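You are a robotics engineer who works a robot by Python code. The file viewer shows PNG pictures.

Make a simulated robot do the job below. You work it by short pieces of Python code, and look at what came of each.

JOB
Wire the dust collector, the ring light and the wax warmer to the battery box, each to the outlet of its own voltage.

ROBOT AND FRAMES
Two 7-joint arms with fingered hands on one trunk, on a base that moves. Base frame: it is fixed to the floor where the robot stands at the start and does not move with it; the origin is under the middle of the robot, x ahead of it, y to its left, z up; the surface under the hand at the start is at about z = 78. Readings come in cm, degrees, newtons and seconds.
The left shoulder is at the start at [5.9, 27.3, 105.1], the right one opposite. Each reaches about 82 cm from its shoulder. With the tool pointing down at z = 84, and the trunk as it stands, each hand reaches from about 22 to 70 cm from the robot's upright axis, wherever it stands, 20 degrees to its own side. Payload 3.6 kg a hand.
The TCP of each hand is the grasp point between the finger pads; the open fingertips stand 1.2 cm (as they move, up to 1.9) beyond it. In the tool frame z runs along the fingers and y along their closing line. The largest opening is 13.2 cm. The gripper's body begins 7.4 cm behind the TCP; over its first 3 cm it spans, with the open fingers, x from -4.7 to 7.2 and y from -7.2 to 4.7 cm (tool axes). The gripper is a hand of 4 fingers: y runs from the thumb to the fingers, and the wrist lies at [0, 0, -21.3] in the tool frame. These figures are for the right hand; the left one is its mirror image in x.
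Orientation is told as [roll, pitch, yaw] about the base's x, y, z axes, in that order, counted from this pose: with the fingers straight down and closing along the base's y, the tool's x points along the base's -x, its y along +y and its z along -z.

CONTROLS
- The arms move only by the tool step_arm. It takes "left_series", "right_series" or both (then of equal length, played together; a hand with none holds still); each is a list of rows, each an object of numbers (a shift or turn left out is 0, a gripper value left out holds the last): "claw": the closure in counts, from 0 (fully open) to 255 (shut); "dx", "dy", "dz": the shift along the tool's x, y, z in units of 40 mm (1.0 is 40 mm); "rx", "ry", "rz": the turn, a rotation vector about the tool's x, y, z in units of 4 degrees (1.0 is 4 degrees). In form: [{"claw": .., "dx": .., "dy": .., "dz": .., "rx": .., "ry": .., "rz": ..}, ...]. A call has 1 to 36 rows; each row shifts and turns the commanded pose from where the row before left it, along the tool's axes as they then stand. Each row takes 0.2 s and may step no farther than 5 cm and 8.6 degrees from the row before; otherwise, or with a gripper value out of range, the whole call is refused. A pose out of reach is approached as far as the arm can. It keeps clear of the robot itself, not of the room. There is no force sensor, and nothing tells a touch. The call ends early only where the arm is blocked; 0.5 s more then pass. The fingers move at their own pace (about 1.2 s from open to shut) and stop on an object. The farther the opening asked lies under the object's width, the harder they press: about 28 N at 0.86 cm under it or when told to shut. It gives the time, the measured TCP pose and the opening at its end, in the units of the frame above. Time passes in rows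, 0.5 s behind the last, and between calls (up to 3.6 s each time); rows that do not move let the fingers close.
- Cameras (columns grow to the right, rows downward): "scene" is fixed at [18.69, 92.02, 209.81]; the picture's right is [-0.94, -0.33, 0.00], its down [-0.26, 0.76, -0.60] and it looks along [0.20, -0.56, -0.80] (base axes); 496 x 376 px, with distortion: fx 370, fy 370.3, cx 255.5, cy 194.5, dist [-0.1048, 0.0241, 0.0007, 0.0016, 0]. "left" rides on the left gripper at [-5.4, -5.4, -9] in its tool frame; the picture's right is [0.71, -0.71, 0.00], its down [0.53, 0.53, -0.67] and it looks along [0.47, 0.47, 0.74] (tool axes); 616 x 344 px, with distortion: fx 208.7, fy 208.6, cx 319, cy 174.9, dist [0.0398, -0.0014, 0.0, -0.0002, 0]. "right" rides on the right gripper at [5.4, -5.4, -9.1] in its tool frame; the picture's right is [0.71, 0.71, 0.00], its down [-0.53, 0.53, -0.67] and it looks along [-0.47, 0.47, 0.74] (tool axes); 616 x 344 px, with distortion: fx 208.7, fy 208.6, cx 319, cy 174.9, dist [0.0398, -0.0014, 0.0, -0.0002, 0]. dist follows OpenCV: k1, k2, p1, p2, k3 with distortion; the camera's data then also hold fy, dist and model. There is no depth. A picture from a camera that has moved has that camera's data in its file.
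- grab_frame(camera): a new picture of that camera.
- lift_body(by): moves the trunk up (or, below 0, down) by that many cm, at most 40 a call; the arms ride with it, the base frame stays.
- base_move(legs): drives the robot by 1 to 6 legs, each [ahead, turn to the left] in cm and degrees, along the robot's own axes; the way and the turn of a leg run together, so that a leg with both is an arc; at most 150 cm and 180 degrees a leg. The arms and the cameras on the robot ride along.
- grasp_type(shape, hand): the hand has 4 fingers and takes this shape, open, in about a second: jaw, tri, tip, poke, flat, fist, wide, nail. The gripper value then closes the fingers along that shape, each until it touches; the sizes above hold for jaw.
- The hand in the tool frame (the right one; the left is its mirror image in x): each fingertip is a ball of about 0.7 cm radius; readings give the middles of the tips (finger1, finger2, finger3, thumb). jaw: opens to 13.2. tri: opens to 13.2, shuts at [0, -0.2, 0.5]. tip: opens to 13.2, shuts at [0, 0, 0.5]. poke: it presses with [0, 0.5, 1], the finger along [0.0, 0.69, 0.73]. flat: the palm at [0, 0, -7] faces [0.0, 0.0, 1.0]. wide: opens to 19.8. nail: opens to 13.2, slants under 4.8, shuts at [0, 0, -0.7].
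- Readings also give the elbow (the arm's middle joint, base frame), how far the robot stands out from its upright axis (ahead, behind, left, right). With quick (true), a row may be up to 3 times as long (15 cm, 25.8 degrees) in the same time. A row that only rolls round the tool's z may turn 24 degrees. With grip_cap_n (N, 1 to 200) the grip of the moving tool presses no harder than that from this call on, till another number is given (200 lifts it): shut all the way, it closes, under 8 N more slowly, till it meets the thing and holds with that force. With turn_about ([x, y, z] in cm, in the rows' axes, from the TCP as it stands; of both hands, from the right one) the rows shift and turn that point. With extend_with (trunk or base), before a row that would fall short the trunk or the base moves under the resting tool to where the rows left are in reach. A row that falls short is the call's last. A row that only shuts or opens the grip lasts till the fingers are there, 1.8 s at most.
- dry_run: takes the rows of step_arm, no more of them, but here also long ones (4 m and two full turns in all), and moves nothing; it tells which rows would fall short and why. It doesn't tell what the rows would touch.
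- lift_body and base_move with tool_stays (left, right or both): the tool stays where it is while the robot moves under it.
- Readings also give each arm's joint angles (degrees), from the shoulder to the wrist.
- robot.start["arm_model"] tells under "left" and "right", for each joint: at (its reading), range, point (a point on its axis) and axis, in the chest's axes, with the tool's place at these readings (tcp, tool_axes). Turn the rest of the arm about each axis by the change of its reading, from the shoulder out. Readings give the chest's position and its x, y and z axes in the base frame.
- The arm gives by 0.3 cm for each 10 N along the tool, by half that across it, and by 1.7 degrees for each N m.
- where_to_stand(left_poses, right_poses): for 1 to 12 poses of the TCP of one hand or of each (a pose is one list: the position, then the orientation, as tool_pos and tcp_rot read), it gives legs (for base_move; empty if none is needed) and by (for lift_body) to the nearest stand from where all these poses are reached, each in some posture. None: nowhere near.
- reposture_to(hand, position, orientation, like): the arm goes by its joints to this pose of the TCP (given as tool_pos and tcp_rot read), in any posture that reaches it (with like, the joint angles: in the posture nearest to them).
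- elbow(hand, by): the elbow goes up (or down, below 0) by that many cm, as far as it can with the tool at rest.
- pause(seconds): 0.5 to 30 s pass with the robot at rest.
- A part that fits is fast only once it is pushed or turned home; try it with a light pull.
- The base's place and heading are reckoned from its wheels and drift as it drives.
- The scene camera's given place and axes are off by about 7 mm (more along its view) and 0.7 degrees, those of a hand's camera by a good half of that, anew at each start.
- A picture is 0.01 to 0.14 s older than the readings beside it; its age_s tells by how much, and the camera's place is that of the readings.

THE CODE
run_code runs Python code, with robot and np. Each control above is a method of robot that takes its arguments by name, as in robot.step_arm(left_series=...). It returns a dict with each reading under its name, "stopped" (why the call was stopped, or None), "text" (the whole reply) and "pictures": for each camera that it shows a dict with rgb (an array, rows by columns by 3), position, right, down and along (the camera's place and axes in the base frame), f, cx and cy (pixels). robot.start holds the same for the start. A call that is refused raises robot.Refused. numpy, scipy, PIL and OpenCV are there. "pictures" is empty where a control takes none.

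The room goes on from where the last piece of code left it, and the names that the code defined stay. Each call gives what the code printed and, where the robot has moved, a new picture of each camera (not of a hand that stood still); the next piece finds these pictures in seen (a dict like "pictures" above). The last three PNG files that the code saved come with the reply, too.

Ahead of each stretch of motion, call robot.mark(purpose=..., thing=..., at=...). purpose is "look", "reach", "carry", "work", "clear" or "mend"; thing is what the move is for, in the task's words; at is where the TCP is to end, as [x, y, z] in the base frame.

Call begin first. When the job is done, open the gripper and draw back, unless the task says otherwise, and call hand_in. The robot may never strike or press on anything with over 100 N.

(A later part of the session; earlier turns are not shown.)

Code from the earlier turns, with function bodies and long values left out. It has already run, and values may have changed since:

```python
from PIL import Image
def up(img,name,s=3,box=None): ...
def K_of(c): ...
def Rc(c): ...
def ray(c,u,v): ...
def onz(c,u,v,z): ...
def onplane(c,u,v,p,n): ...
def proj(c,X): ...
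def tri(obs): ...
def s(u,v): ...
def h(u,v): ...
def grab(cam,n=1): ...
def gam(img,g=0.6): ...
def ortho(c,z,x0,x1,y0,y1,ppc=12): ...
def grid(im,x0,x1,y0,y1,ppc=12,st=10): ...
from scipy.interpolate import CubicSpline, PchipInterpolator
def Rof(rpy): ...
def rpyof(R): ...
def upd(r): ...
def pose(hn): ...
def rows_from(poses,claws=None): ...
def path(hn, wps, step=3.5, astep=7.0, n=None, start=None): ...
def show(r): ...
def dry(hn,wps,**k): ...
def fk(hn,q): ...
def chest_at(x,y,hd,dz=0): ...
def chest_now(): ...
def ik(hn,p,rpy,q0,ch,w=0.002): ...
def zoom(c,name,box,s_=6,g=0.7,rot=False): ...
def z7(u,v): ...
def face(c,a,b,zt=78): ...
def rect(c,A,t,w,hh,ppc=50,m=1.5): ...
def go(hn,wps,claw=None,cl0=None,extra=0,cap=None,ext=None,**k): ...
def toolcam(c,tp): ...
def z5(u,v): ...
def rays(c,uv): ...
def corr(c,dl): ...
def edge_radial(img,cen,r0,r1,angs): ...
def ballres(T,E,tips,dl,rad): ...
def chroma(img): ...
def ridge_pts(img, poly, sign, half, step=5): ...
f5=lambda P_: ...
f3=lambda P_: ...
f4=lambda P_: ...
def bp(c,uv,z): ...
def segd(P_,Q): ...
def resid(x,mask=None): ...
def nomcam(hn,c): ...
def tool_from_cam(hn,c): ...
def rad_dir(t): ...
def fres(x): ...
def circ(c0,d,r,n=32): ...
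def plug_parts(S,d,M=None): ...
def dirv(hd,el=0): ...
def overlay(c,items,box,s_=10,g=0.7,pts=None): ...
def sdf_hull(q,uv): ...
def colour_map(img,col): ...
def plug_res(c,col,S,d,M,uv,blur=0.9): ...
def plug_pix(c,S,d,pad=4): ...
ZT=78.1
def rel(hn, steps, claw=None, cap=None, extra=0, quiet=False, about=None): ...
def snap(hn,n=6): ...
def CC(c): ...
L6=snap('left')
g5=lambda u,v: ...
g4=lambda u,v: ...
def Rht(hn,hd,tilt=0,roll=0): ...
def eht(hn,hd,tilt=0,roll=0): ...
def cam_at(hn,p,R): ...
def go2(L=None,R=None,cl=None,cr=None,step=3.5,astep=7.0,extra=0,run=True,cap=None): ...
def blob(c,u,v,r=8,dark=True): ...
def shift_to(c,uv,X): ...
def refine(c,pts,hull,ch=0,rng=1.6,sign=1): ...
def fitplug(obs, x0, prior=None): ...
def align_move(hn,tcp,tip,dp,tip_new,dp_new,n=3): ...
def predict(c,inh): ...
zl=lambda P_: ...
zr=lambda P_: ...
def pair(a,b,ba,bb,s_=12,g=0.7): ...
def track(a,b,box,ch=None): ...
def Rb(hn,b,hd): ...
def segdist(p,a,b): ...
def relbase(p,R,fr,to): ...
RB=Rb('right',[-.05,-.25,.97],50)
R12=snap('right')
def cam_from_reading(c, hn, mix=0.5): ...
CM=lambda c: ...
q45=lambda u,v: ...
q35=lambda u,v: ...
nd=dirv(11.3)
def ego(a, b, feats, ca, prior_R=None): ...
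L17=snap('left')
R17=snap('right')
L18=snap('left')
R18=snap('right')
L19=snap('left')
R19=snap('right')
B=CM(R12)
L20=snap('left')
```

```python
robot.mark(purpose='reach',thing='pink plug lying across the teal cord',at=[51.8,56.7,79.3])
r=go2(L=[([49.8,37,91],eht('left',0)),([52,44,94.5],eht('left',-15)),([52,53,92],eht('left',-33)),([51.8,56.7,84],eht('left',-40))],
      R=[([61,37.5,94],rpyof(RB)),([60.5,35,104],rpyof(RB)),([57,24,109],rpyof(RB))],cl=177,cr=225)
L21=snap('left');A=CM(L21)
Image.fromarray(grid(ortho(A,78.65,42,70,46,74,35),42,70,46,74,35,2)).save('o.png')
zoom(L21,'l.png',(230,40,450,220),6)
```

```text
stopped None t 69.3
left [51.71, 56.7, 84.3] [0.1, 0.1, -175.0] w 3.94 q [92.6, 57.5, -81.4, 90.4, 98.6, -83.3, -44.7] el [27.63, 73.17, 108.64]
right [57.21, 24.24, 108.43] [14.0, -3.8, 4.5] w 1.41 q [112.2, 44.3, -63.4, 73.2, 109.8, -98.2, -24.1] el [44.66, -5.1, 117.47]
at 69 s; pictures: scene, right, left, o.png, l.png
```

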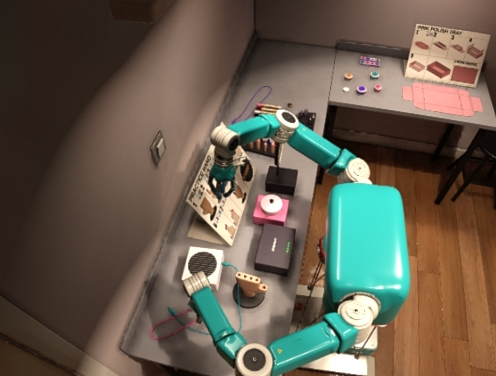

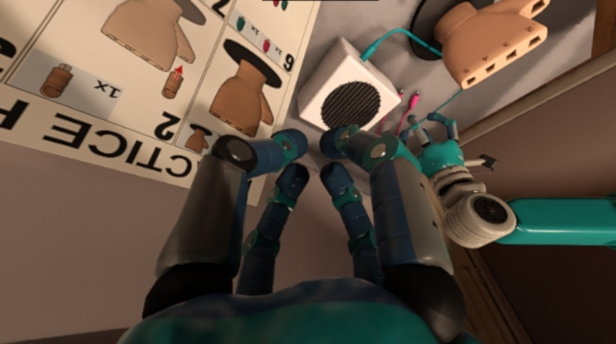

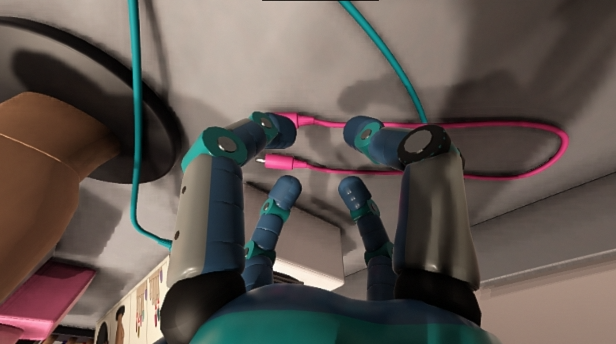

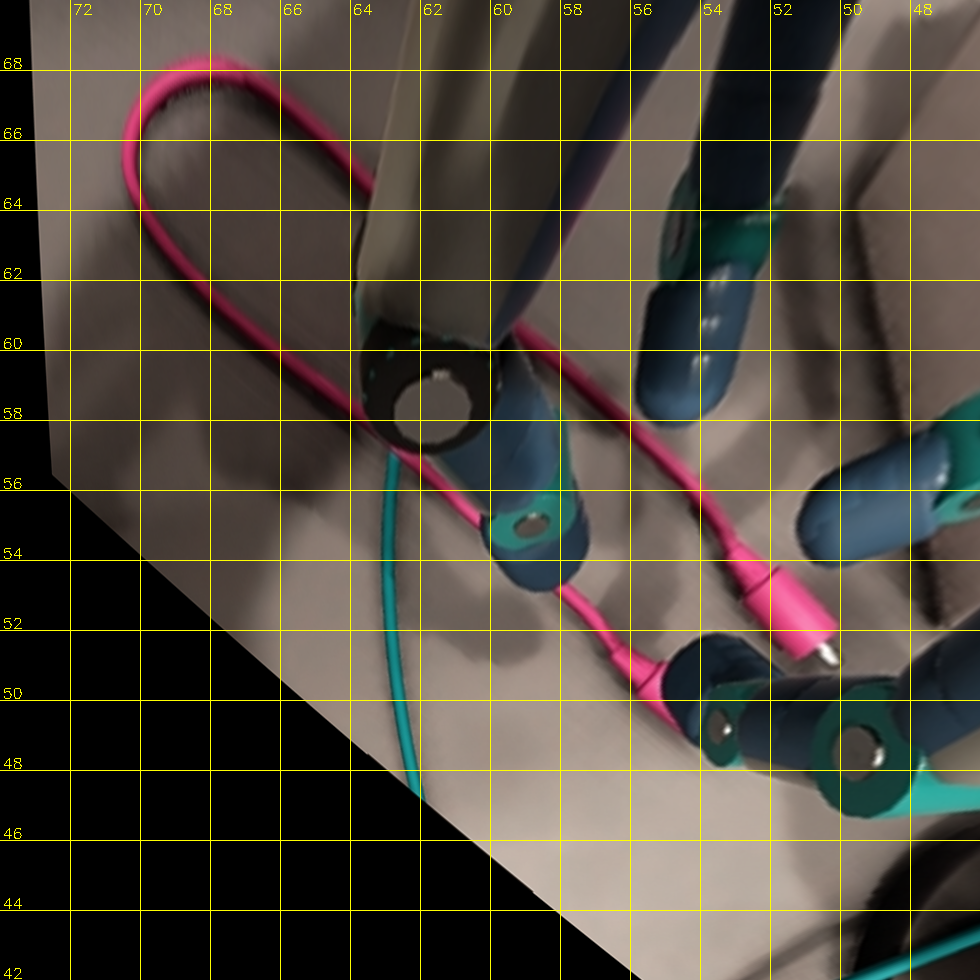

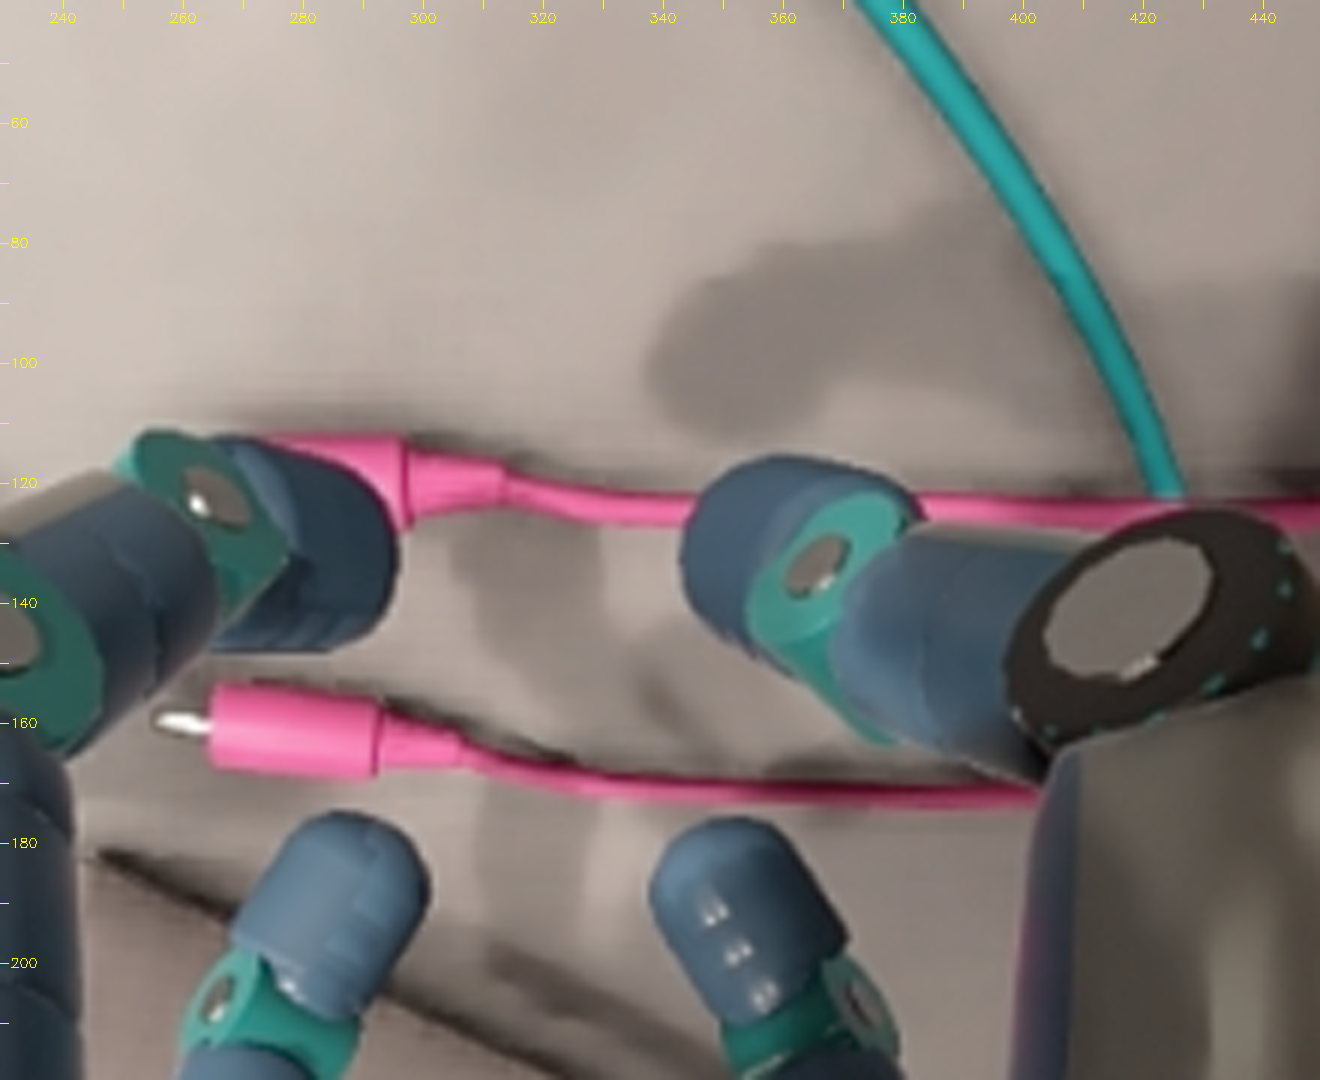

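```python
z6=lambda u,v:(230+u/6-.5,40+v/6-.5)
S=onz(A,*z6(406,481),78.68);Rr=onz(A,*z6(503,483),78.68);dd=(S-Rr)/np.linalg.norm(S-Rr);print(S,Rr,np.degrees(np.arctan2(dd[1],dd[0])),A['tcp'][0])
S1p=onz(A,*z6(380,733),78.68);T1p=onz(A,*z6(155,720),78.68);print('pink1',S1p,T1p,np.linalg.norm(S1p-T1p))
d=dirv(-130);tgt=np.r_[S[:2],79.32]-1.6*d;D=tgt-A['tcp'][0];print(D)
r=rel('left',[(D*[.55,.55,.3],),(D*[.45,.45,.4],),(D*[0,0,.2],),(D*[0,0,.1],)]+[([0,0,0],)]*7,claw=[177,177,177,177,185,196,206,216,226,238,255],cap=15,extra=1)
L22=snap('left');zoom(L22,'l.png',(230,110,410,230),7)
```

```text
[50.59 55.51 78.68] [51.4  56.43 78.68] -131.07394414986905 [51.76 56.67 84.25]
pink1 [53.26 52.42 78.68] [50.99 50.08 78.68] 3.2588934856591356
[-0.14  0.06 -4.93]
stopped None t 79.2 left [51.66, 56.78, 79.23] [0.1, 0.1, -174.9] w 1.08 [[-0.83, -0.03, 0.31], [0.04, 0.82, 0.26], [0.46, 0.03, 0.02], [-0.02, -0.73, 0.16]]
at 79 s; pictures: scene, left, l.png
```

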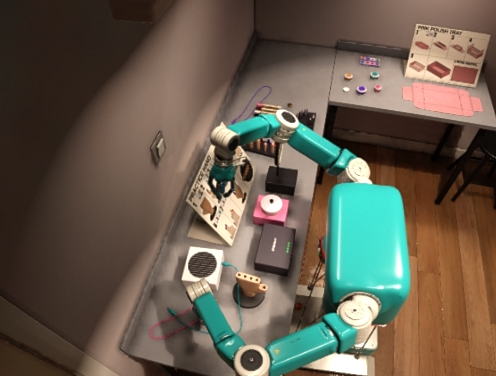

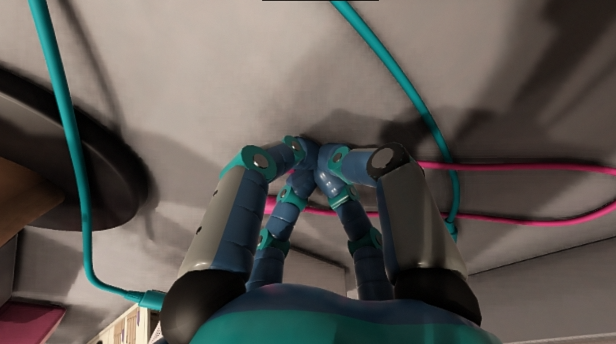

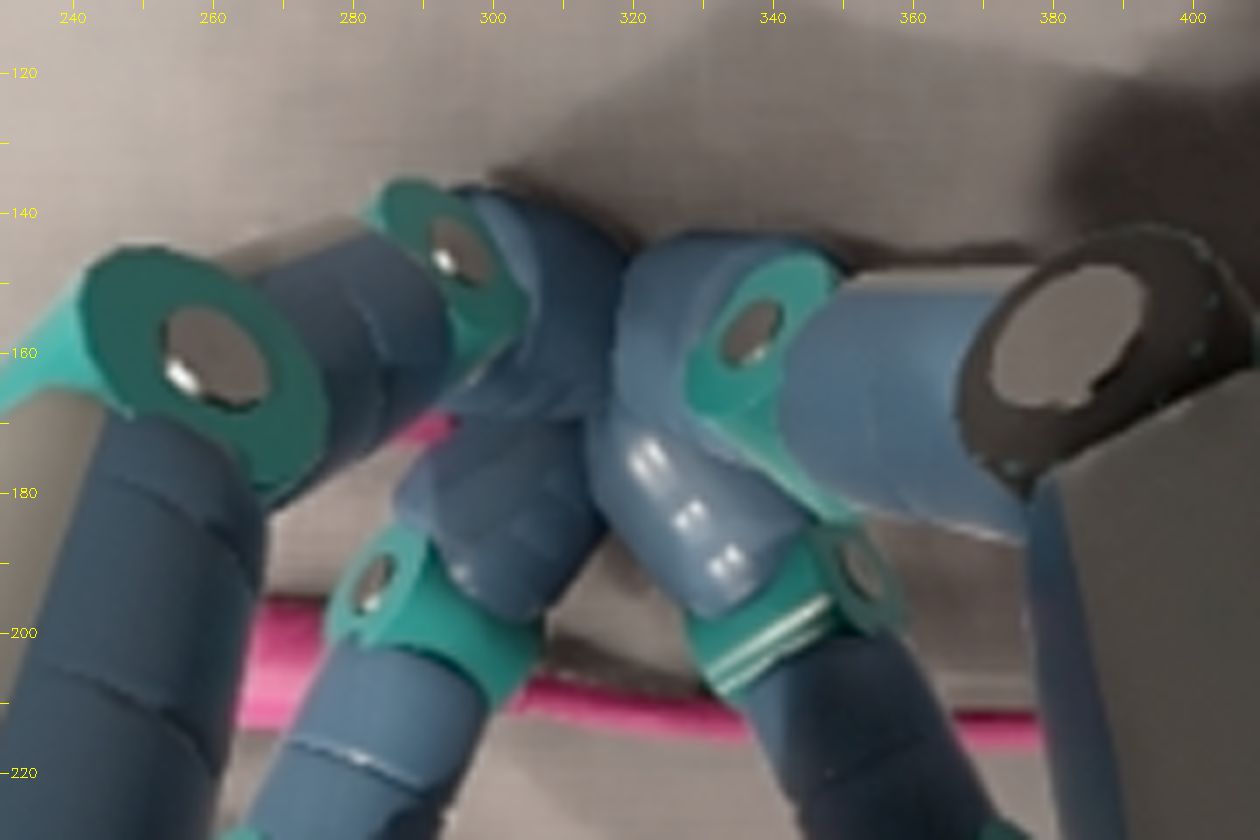

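```python
robot.mark(purpose='carry',thing='pink plug off the teal cord',at=[47.5,68,79.5])
r=go2(L=[([51.2,57.5,81.5],eht('left',-41)),([48.8,62.5,83],eht('left',-48)),([47.6,67.5,81.5],eht('left',-55)),([47.5,68,79.6],eht('left',-56))],step=2.5)
L23=snap('left')
```

```text
stopped None t 87.8
left [49.84, 60.02, 82.93] [0.3, 0.4, 67.0] w 1.05 q [130.0, 47.3, -146.3, 92.8, 142.4, -47.6, 172.9] el [27.9, 64.64, 122.22]
right [57.19, 24.24, 108.48] [14.0, -3.8, 4.5] w 1.41 q [113.5, 44.6, -64.8, 72.8, 111.0, -97.8, -24.5] el [44.63, -4.57, 117.63]
at 88 s; pictures: scene, left
```

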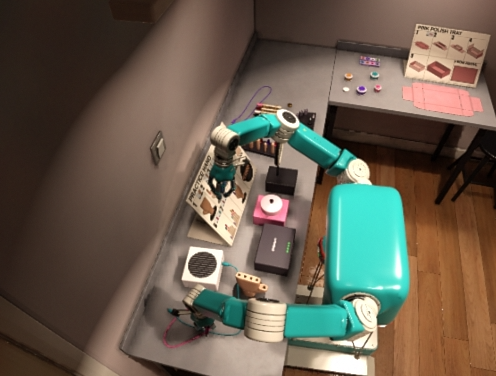

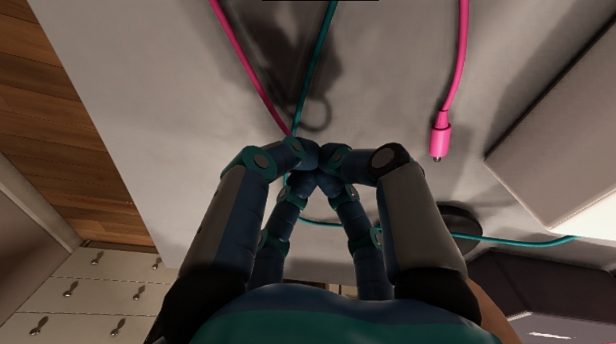

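```python
def path(hn,wps,step=3.5,astep=7.0,n=None,start=None):
    p0,R0_=start if start is not None else pose(hn)
    Q=np.array([np.r_[p0,rpyof(R0_)]]+[np.r_[np.array(p,float),np.array(e,float)] for p,e in wps])
    Q[:,5]=np.degrees(np.unwrap(np.radians(Q[:,5])))
    cost=lambda D:np.maximum(np.linalg.norm(D[:,:3],axis=1)/step,np.linalg.norm(D[:,3:],axis=1)/astep)
    t=np.r_[0,np.cumsum(cost(np.diff(Q,axis=0))+1e-6)]
    f=PchipInterpolator(t,Q) if len(Q)>2 else (lambda x:Q[0]+np.outer(x/t[-1],Q[1]-Q[0]))
    tt=np.linspace(0,t[-1],600);D=f(tt);sl=np.r_[0,np.cumsum(cost(np.diff(D,axis=0))+1e-9)]
    N=n or max(1,int(np.ceil(sl[-1]+(1.5 if sl[-1]>2 else 0))))
    assert N<=36,N
    w=np.ones(N)
    if N>=4: w[0]=0.55;w[-1]=0.35;w[-2]=0.75
    u=np.r_[0,np.cumsum(w)]/w.sum()*sl[-1]
    D=f(np.interp(u,sl,tt))
    return [(d_[:3],Rof(d_[3:])) for d_ in D]
print(r['text'])
zoom(grab('scene',6),'s.png',(130,230,300,376),7);zoom(L23,'l.png',(180,60,480,260),4.5)
zoom(grab('right',6),'r.png',(300,0,540,200),5)
```

```text
clock: 87.8
left_tool_pos: [49.84, 60.02, 82.93]
left_tcp_rot: [0.3, 0.4, 67.0]
left_grip_width: 1.05
left_shape: jaw
left_fingertips: [[-0.83, -0.03, 0.31], [0.04, 0.82, 0.26], [0.46, 0.03, 0.02], [-0.02, -0.73, 0.16]]
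left_joint angles: [130.0, 47.3, -146.3, 92.8, 142.4, -47.6, 172.9]
left_elbow: [27.9, 64.64, 122.22]
left hand out of reach, approached as far as the arm can: row 1 (row 1: joint 3, 7 at its end (1 is at the shoulder); short by 0.2 cm and 5.0 degrees)
right_tool_pos: [57.19, 24.24, 108.48]
right_tcp_rot: [14.0, -3.8, 4.5]
right_grip_width: 1.41
right_shape: jaw
right_fingertips: [[1.42, -0.03, 0.52], [0.0, 1.3, 0.64], [-1.43, -0.03, 0.53], [-0.03, -1.4, 0.5]]
right_joint angles: [113.5, 44.6, -64.8, 72.8, 111.0, -97.8, -24.5]
right_elbow: [44.63, -4.57, 117.63]
left joints allow a turn about the tool's z of: [360.0, 0.0]
trunk travel left (down, up): [-29.9, 37.7]
robot x, y, heading: [4.84, 23.22, 11.3]
stands out: [62.0, 26.0, 43.1, 42.2]
chest position: [6.68, 23.68, 102.07]
chest axes: [[0.9764, 0.1926, -0.0979], [-0.1935, 0.9811, -0.0002], [0.096, 0.0192, 0.9952]]
at 91 s; pictures: s.png, l.png, r.png
```

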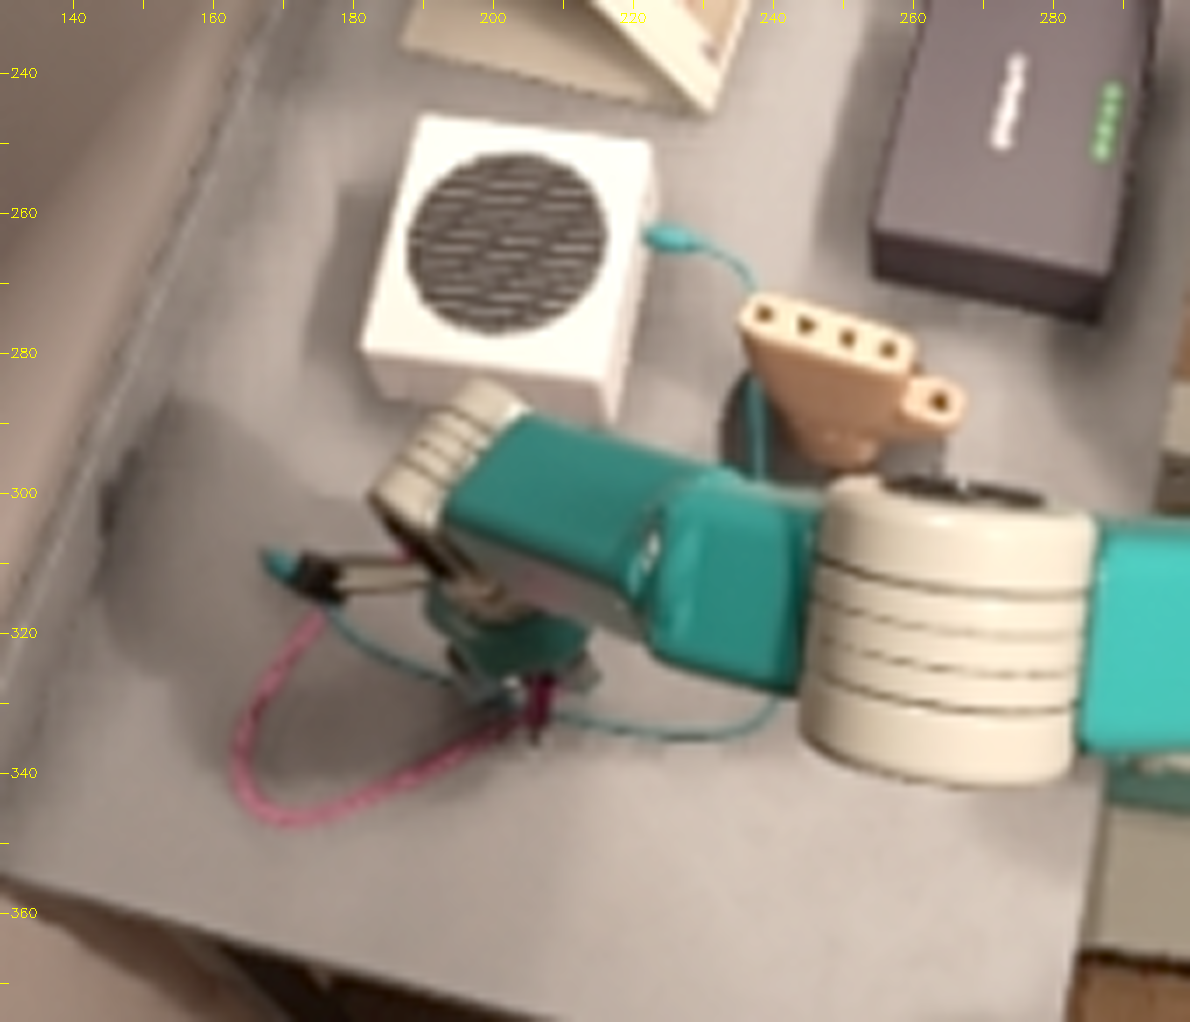

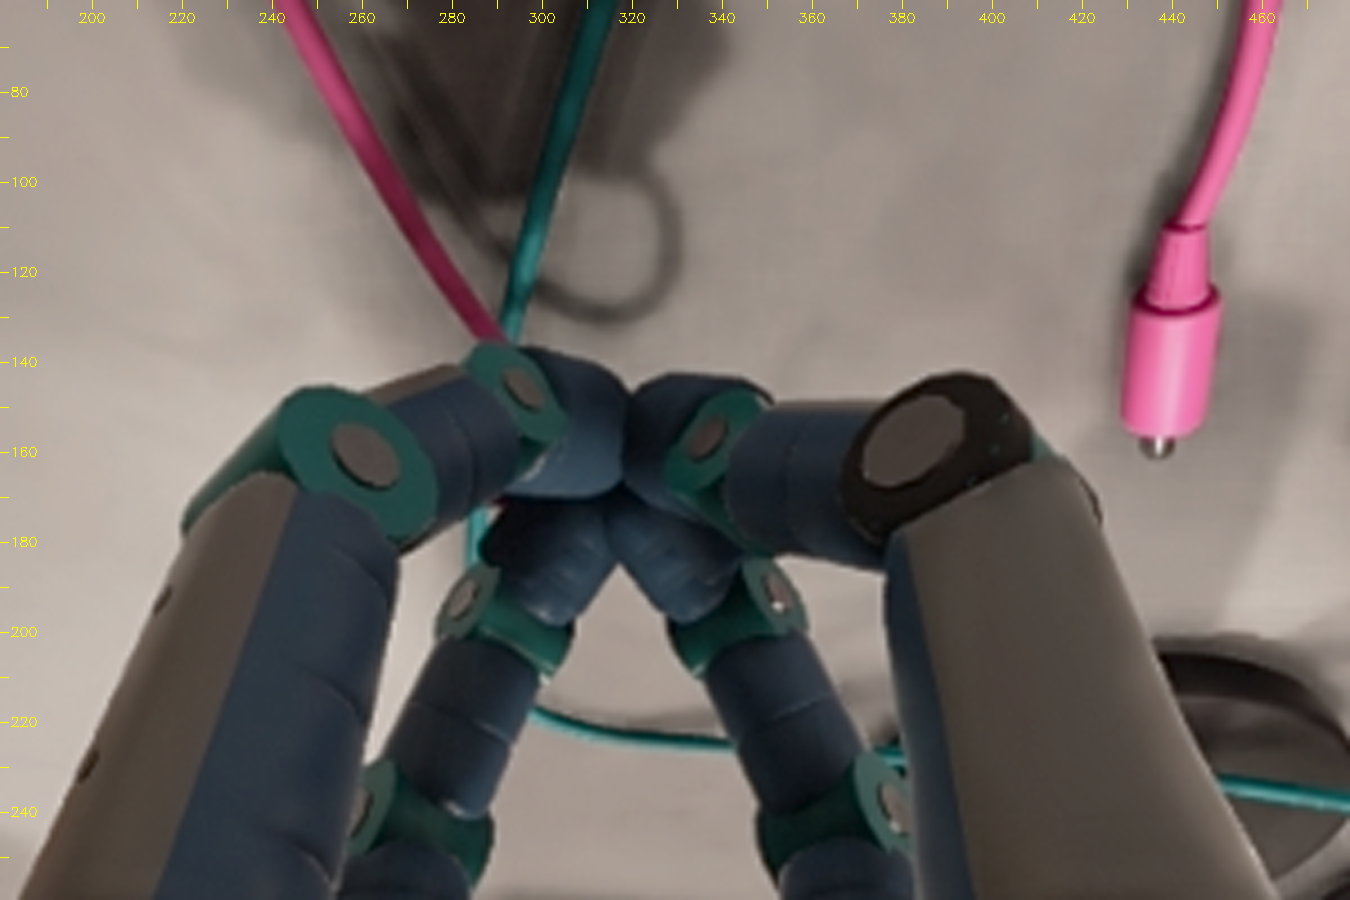

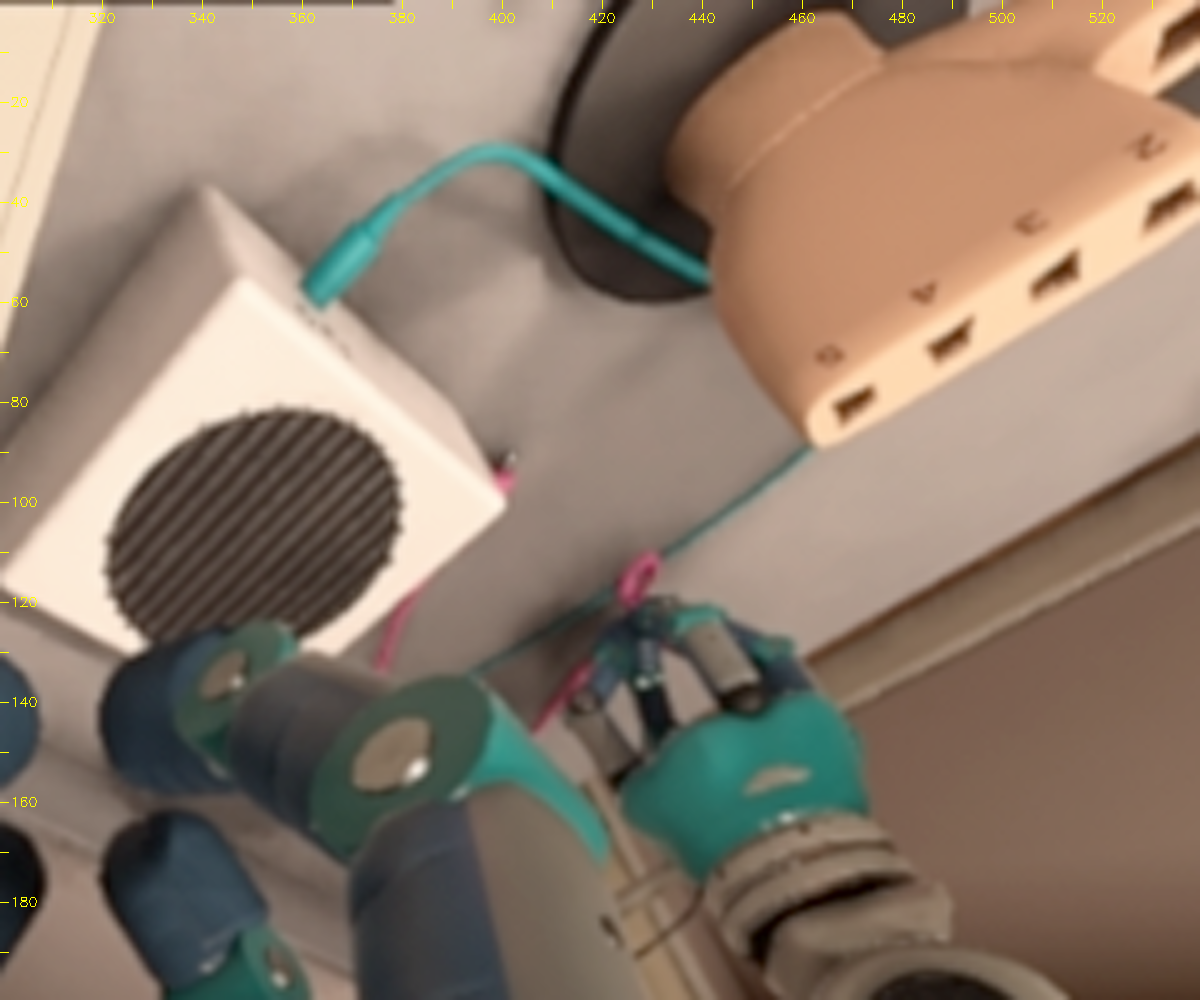

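```python
robot.mark(purpose='mend',thing='turn the pink plug back, undoing the curl',at=[49.8,60,83])
r=upd(robot.step_arm(left_series=[{'rz':v/4} for v in [12,22,23.5,23.5,23.5,23.5,23.5,23.5,23.5,20,12]]));show(r)
L24=snap('left');zoom(grab('scene',6),'s.png',(130,260,300,376),7)
```

```text
stopped None t 94.0
left [49.81, 60.08, 82.88] [0.2, -0.4, -163.8] w 1.05 q [104.1, 62.9, -102.2, 93.9, 108.0, -71.0, -38.8] el [25.79, 73.59, 113.22]
right [57.25, 24.31, 108.51] [14.0, -3.8, 4.5] w 1.41 q [113.6, 44.6, -64.8, 72.8, 111.0, -97.8, -24.6] el [44.17, -4.74, 117.63]
at 94 s; pictures: scene, left, s.png
```

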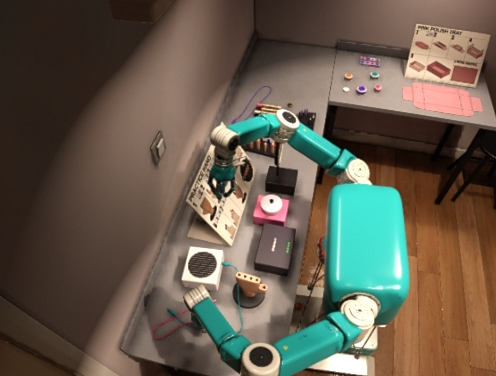

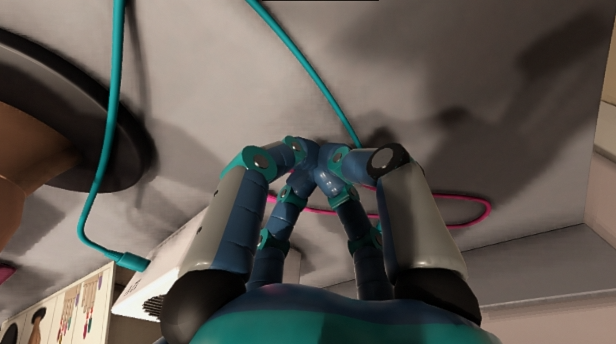

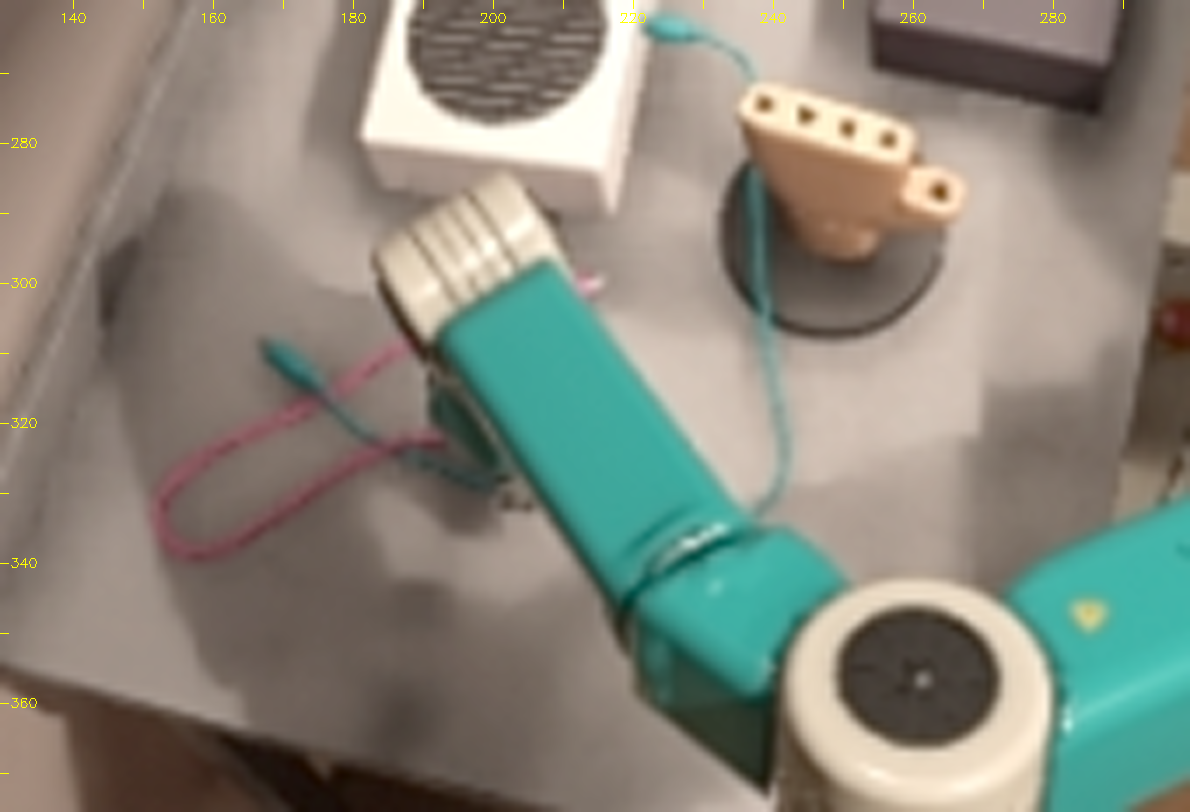

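```python
robot.mark(purpose='carry',thing='pink plug off the teal cord',at=[47.5,68,79.5])
r=go2(L=[([48.2,65.5,82.3],eht('left',-47)),([47.5,68,79.55],eht('left',-56))],step=2.5)
robot.mark(purpose='clear',thing='pink plug',at=[48,67.5,84])
r=rel('left',[([0,0,0],)],claw=190,quiet=True)
robot.mark(purpose='reach',thing='free teal plug',at=[61.5,61,79.3])
r=go2(L=[([48.5,67.5,83],eht('left',-53)),([56,63.5,87],eht('left',-33)),([61,61,86.5],eht('left',-20))],cl=177)
L25=snap('left');A=CM(L25)
Image.fromarray(grid(ortho(A,78.65,50,72,50,74,40),50,72,50,74,40,2)).save('o.png')
zoom(L25,'l.png',(250,30,400,190),7)
```

```text
stopped None t 95.8
left [47.46, 68.01, 79.39] [0.3, -0.1, 169.4] w 1.05 q [96.9, 71.7, -102.1, 94.1, 104.2, -68.2, -74.6] el [21.82, 77.21, 111.0]
right [57.26, 24.3, 108.48] [14.0, -3.8, 4.5] w 1.41 q [113.3, 44.6, -64.9, 73.0, 111.0, -97.6, -24.5] el [44.37, -4.58, 117.58]
stopped None t 99.0
left [61.07, 60.87, 86.43] [-0.3, 0.3, -155.3] w 3.94 q [104.1, 43.4, -100.8, 52.9, 115.3, -81.4, -50.0] el [32.77, 65.67, 111.29]
right [57.24, 24.31, 108.5] [14.0, -3.8, 4.5] w 1.41 q [113.5, 44.6, -64.8, 72.8, 111.0, -97.8, -24.5] el [44.59, -4.83, 117.37]
at 99 s; pictures: scene, left, o.png, l.png
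```

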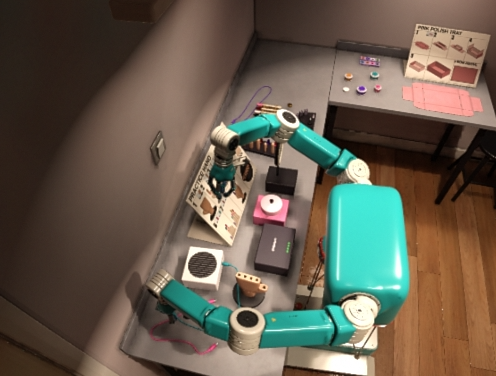

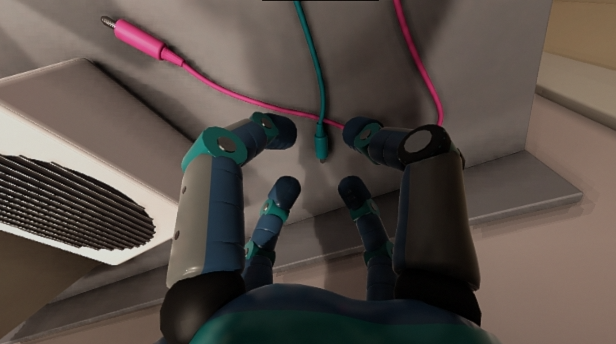

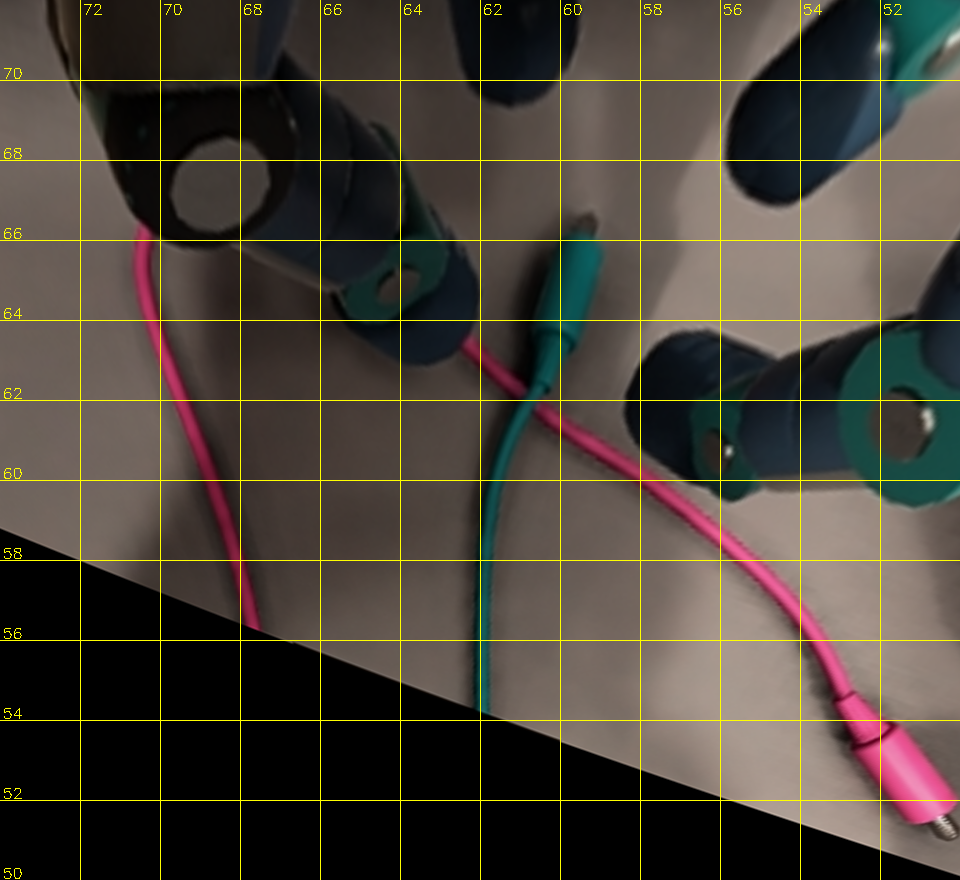

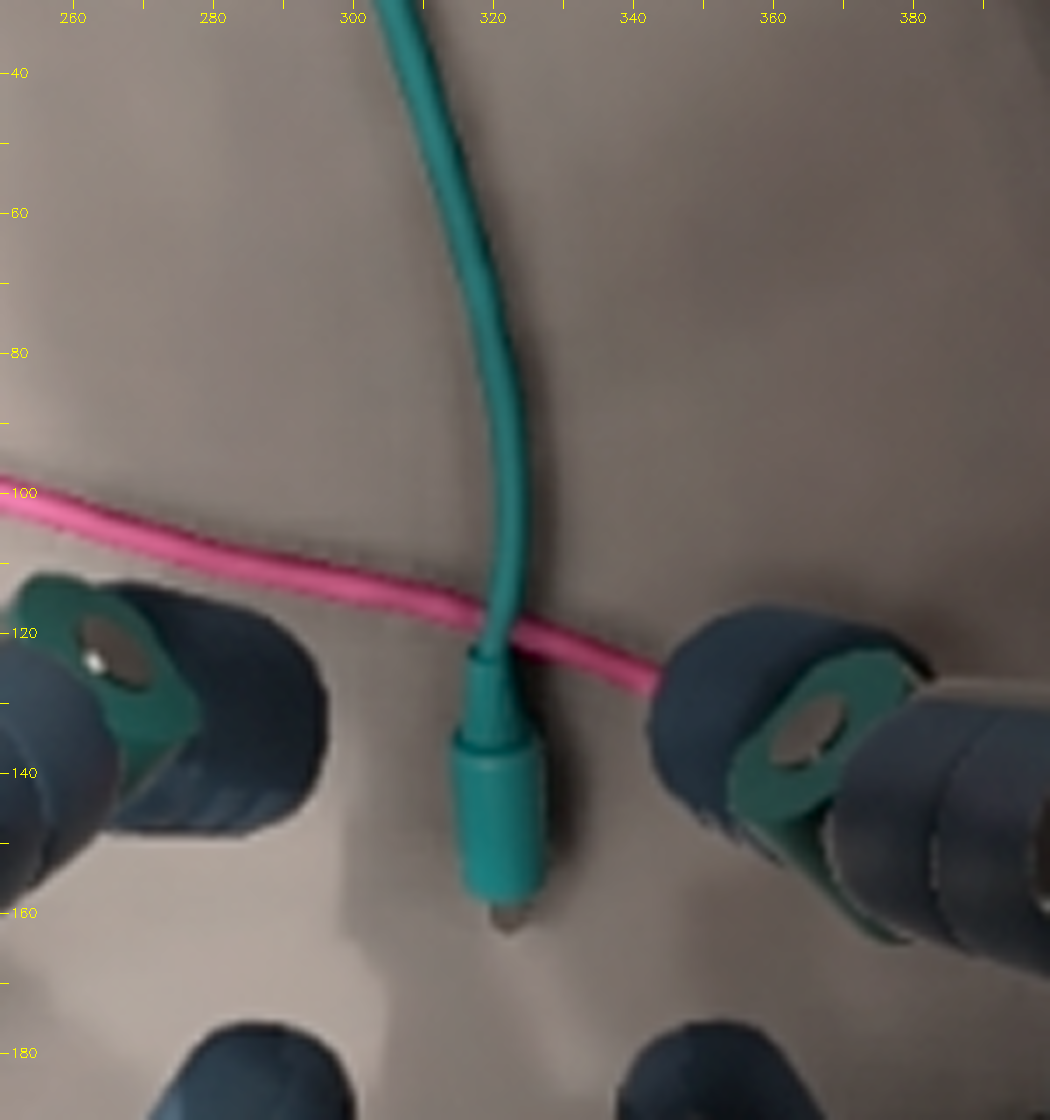

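```python
z7=lambda u,v:(250+u/7-.5,30+v/7-.5)
def fit_table_plug(c,pts,S0,hd0,ch=0,sign=1,barrel=None,z=None):
    x=np.r_[S0[:2],z or ZT+.575,hd0,0];pri=(x.copy(),np.array([1,1,0.01,20,0.05]));pts=np.array(pts,float)
    for it in range(3):
        obs=[(c,0,pts,.4)]+([(c,2,np.array(barrel),.6)] if barrel else [])
        x,sd,fu=fitplug(obs,x,pri)
        if it<2: pts=refine(c,pts,proj(c,plug_parts(x[:3],dirv(x[3]))[0]),ch,1.2,sign)
    print(x,sd,np.round(fu[:-5],1));return x
S=onz(A,*z7(497,742),78.68);print(S)
x=fit_table_plug(A,[z7(*p) for p in[(452,760),(454,810),(457,870),(475,896),(502,904),(530,897),(544,870),(545,810),(543,760),(460,735),(535,733)]],S,-17,barrel=[z7(507,933),z7(491,915),z7(524,915)])
S=x[:3];hd=x[3];d=dirv(hd)
Image.fromarray(overlay(A,[(S,d)],(300,110,345,170),14)).save('l.png')
off=pose('left')[0]-A['tcp'][0]
W=[(np.r_[(S+2.3*d)[:2],82]+off,eht('left',hd)),(np.r_[(S+2.5*d)[:2],79.38]+off,eht('left',hd))]
go2(L=W,run=False,step=2.5)
```

```text
[63.55 60.18 78.68]
[ 63.5   60.09  78.68 -14.45  -0.  ] [0.03 0.03 0.01 1.03 0.05] [-0.2 -0.   0.2  0.9 -1.1  1.1  1.  -0.5  0.9  0.1 -0.8 -0.8 -0.2 -0.9]
6 DRY: left hand would fall short: row 4 (row 4: the arm is stretched; short by 1.1 cm and 0.0 degrees; the last pose is in reach with the trunk moved by -5.0 cm; with extend_with the robot looks for a place from which the rows are in reach)
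left fingertips at the last pose, as now bent (base frame): [[63.6, 58.1, 79.0], [67.3, 57.2, 78.9], [68.2, 60.9, 79.0], [64.5, 61.8, 79.0]]
at 99 s; pictures: scene, l.png
```

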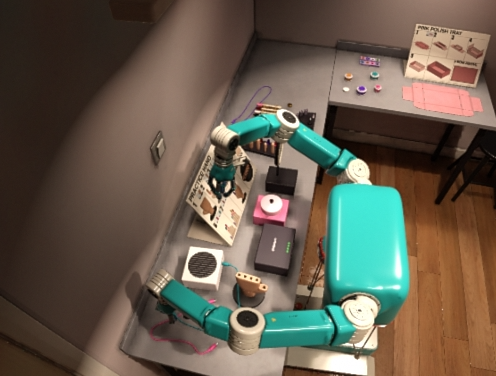

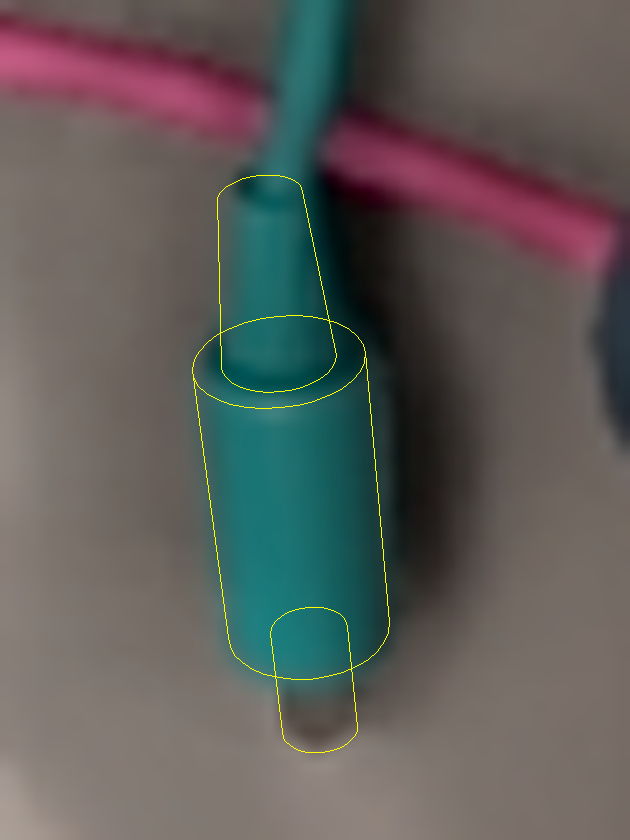

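```python
S=np.array([63.54,60.15,78.68]);hd=-17;d=dirv(hd)
def wp(f,z,tilt): return (np.r_[(S+f*d)[:2],z+1.9*np.sin(np.radians(tilt))]+off,eht('left',hd,tilt))
r=go2(L=[wp(2.2,82,7),wp(2.4,80,8),wp(2.35,79.4,8)],step=2.5)
if r:
    ps=[wp(2.35,79.4,8),wp(1.6,79.35,7),wp(0.5,79.33,4.5),wp(-0.7,79.33,2),wp(-1.65,79.33,0)]
    r=upd(robot.step_arm(left_series=rows_from([(p,Rof(e)) for p,e in ps])));show(r)
    L26=snap('left');A=CM(L26);print(A['tcp'][0]-(S-1.65*d))
    Image.fromarray(overlay(A,[(S,d)],(250,90,400,230),7)).save('l.png')
```

```text
stopped None t 100.6
left [65.79, 59.54, 79.64] [5.7, 5.7, -151.5] w 3.94 q [95.9, 35.8, -97.5, 42.2, 112.3, -70.5, -50.3] el [34.28, 63.43, 105.5]
right [57.23, 24.32, 108.51] [14.0, -3.8, 4.5] w 1.41 q [113.5, 44.6, -64.8, 72.8, 111.0, -97.8, -24.5] el [44.59, -4.83, 117.37]
stopped None t 101.7
left [62.13, 60.53, 79.44] [0.1, 0.2, -151.9] w 3.94 q [97.5, 38.5, -102.2, 48.0, 114.8, -75.1, -48.4] el [33.5, 64.29, 106.87]
right [57.24, 24.29, 108.47] [14.0, -3.8, 4.5] w 1.41 q [113.3, 44.6, -64.9, 73.0, 111.0, -97.6, -24.5] el [44.58, -4.83, 117.67]
[ 0.17 -0.08  0.74]
at 102 s; pictures: scene, left, l.png
```

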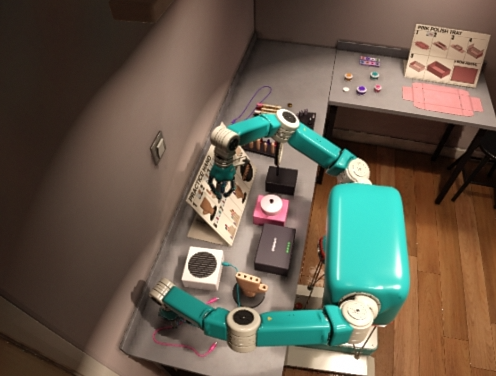

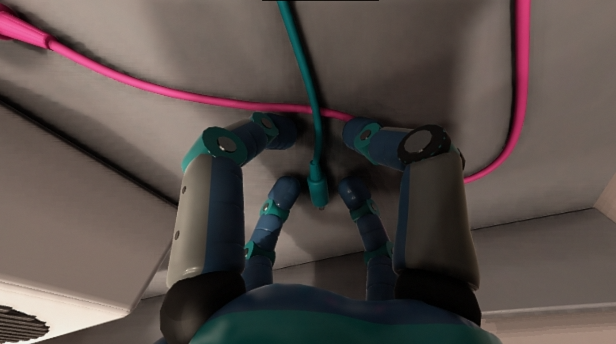

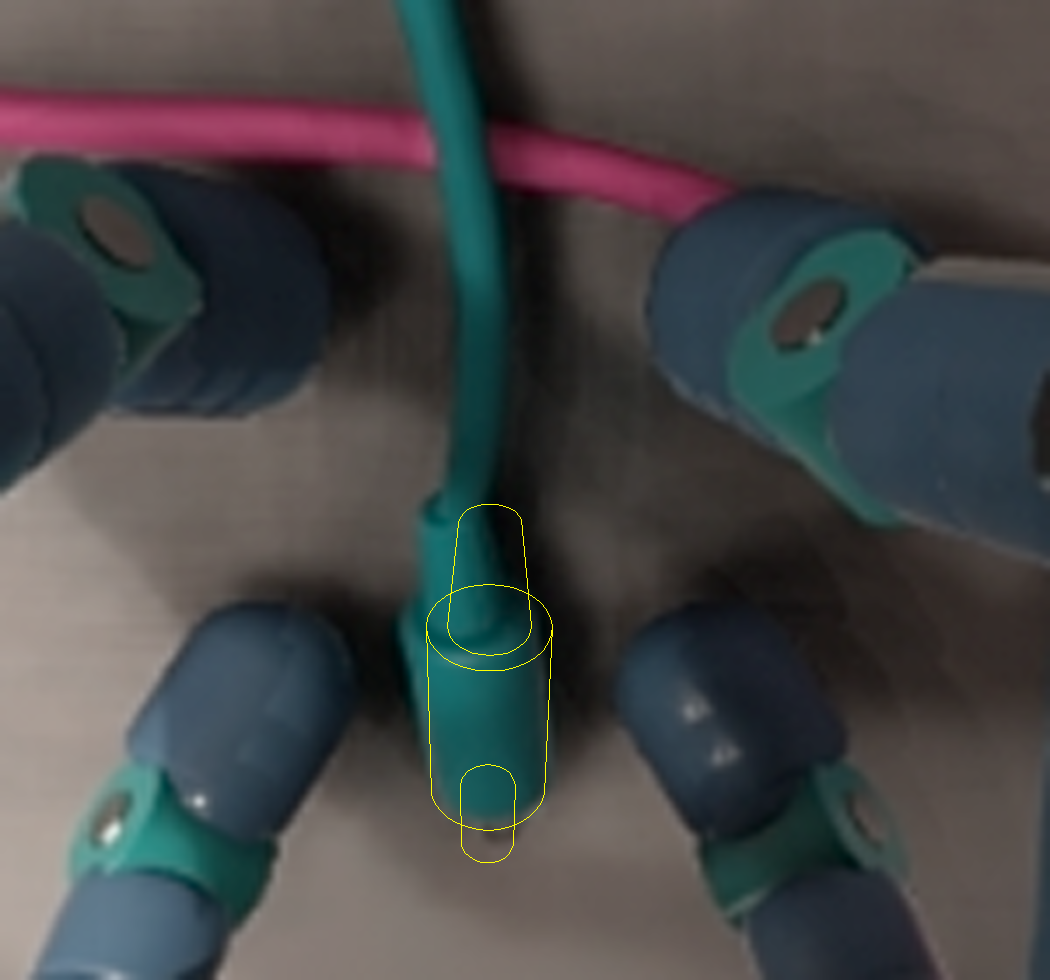

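```python
lat=dirv(hd+90);D=-0.22*lat-0.25*d+[0,0,-0.12]
r=rel('left',[(D,[0,0,3.5])]+[([0,0,0],)]*5,claw=[180,195,208,220,235,255],cap=15,extra=1)
robot.mark(purpose='carry',thing='teal plug to the battery box',at=[23,24,82.3])
r=rel('left',[([0,0,0.8],),([-0.2,0,1.2],),([-0.5,0,1.5],)])
L27=snap('left');Image.fromarray(pair(L6,L27,(270,110,390,230),(270,110,390,230),6)).save('l.png')
```

```text
stopped None t 105.2 left [61.65, 60.62, 79.42] [0.0, 0.0, -148.6] w 1.24 [[-0.48, 0.07, 0.06], [0.0, 0.94, 0.39], [0.9, -0.05, 0.23], [-0.02, -0.87, 0.34]]
stopped None t 106.3 left [61.01, 60.54, 82.85] [0.0, 0.0, -148.6] w 0.95 [[-0.26, 0.0, 0.12], [0.0, 0.94, 0.39], [0.82, 0.07, 0.39], [0.0, -0.57, 0.25]]
at 106 s; pictures: scene, left, l.png
```

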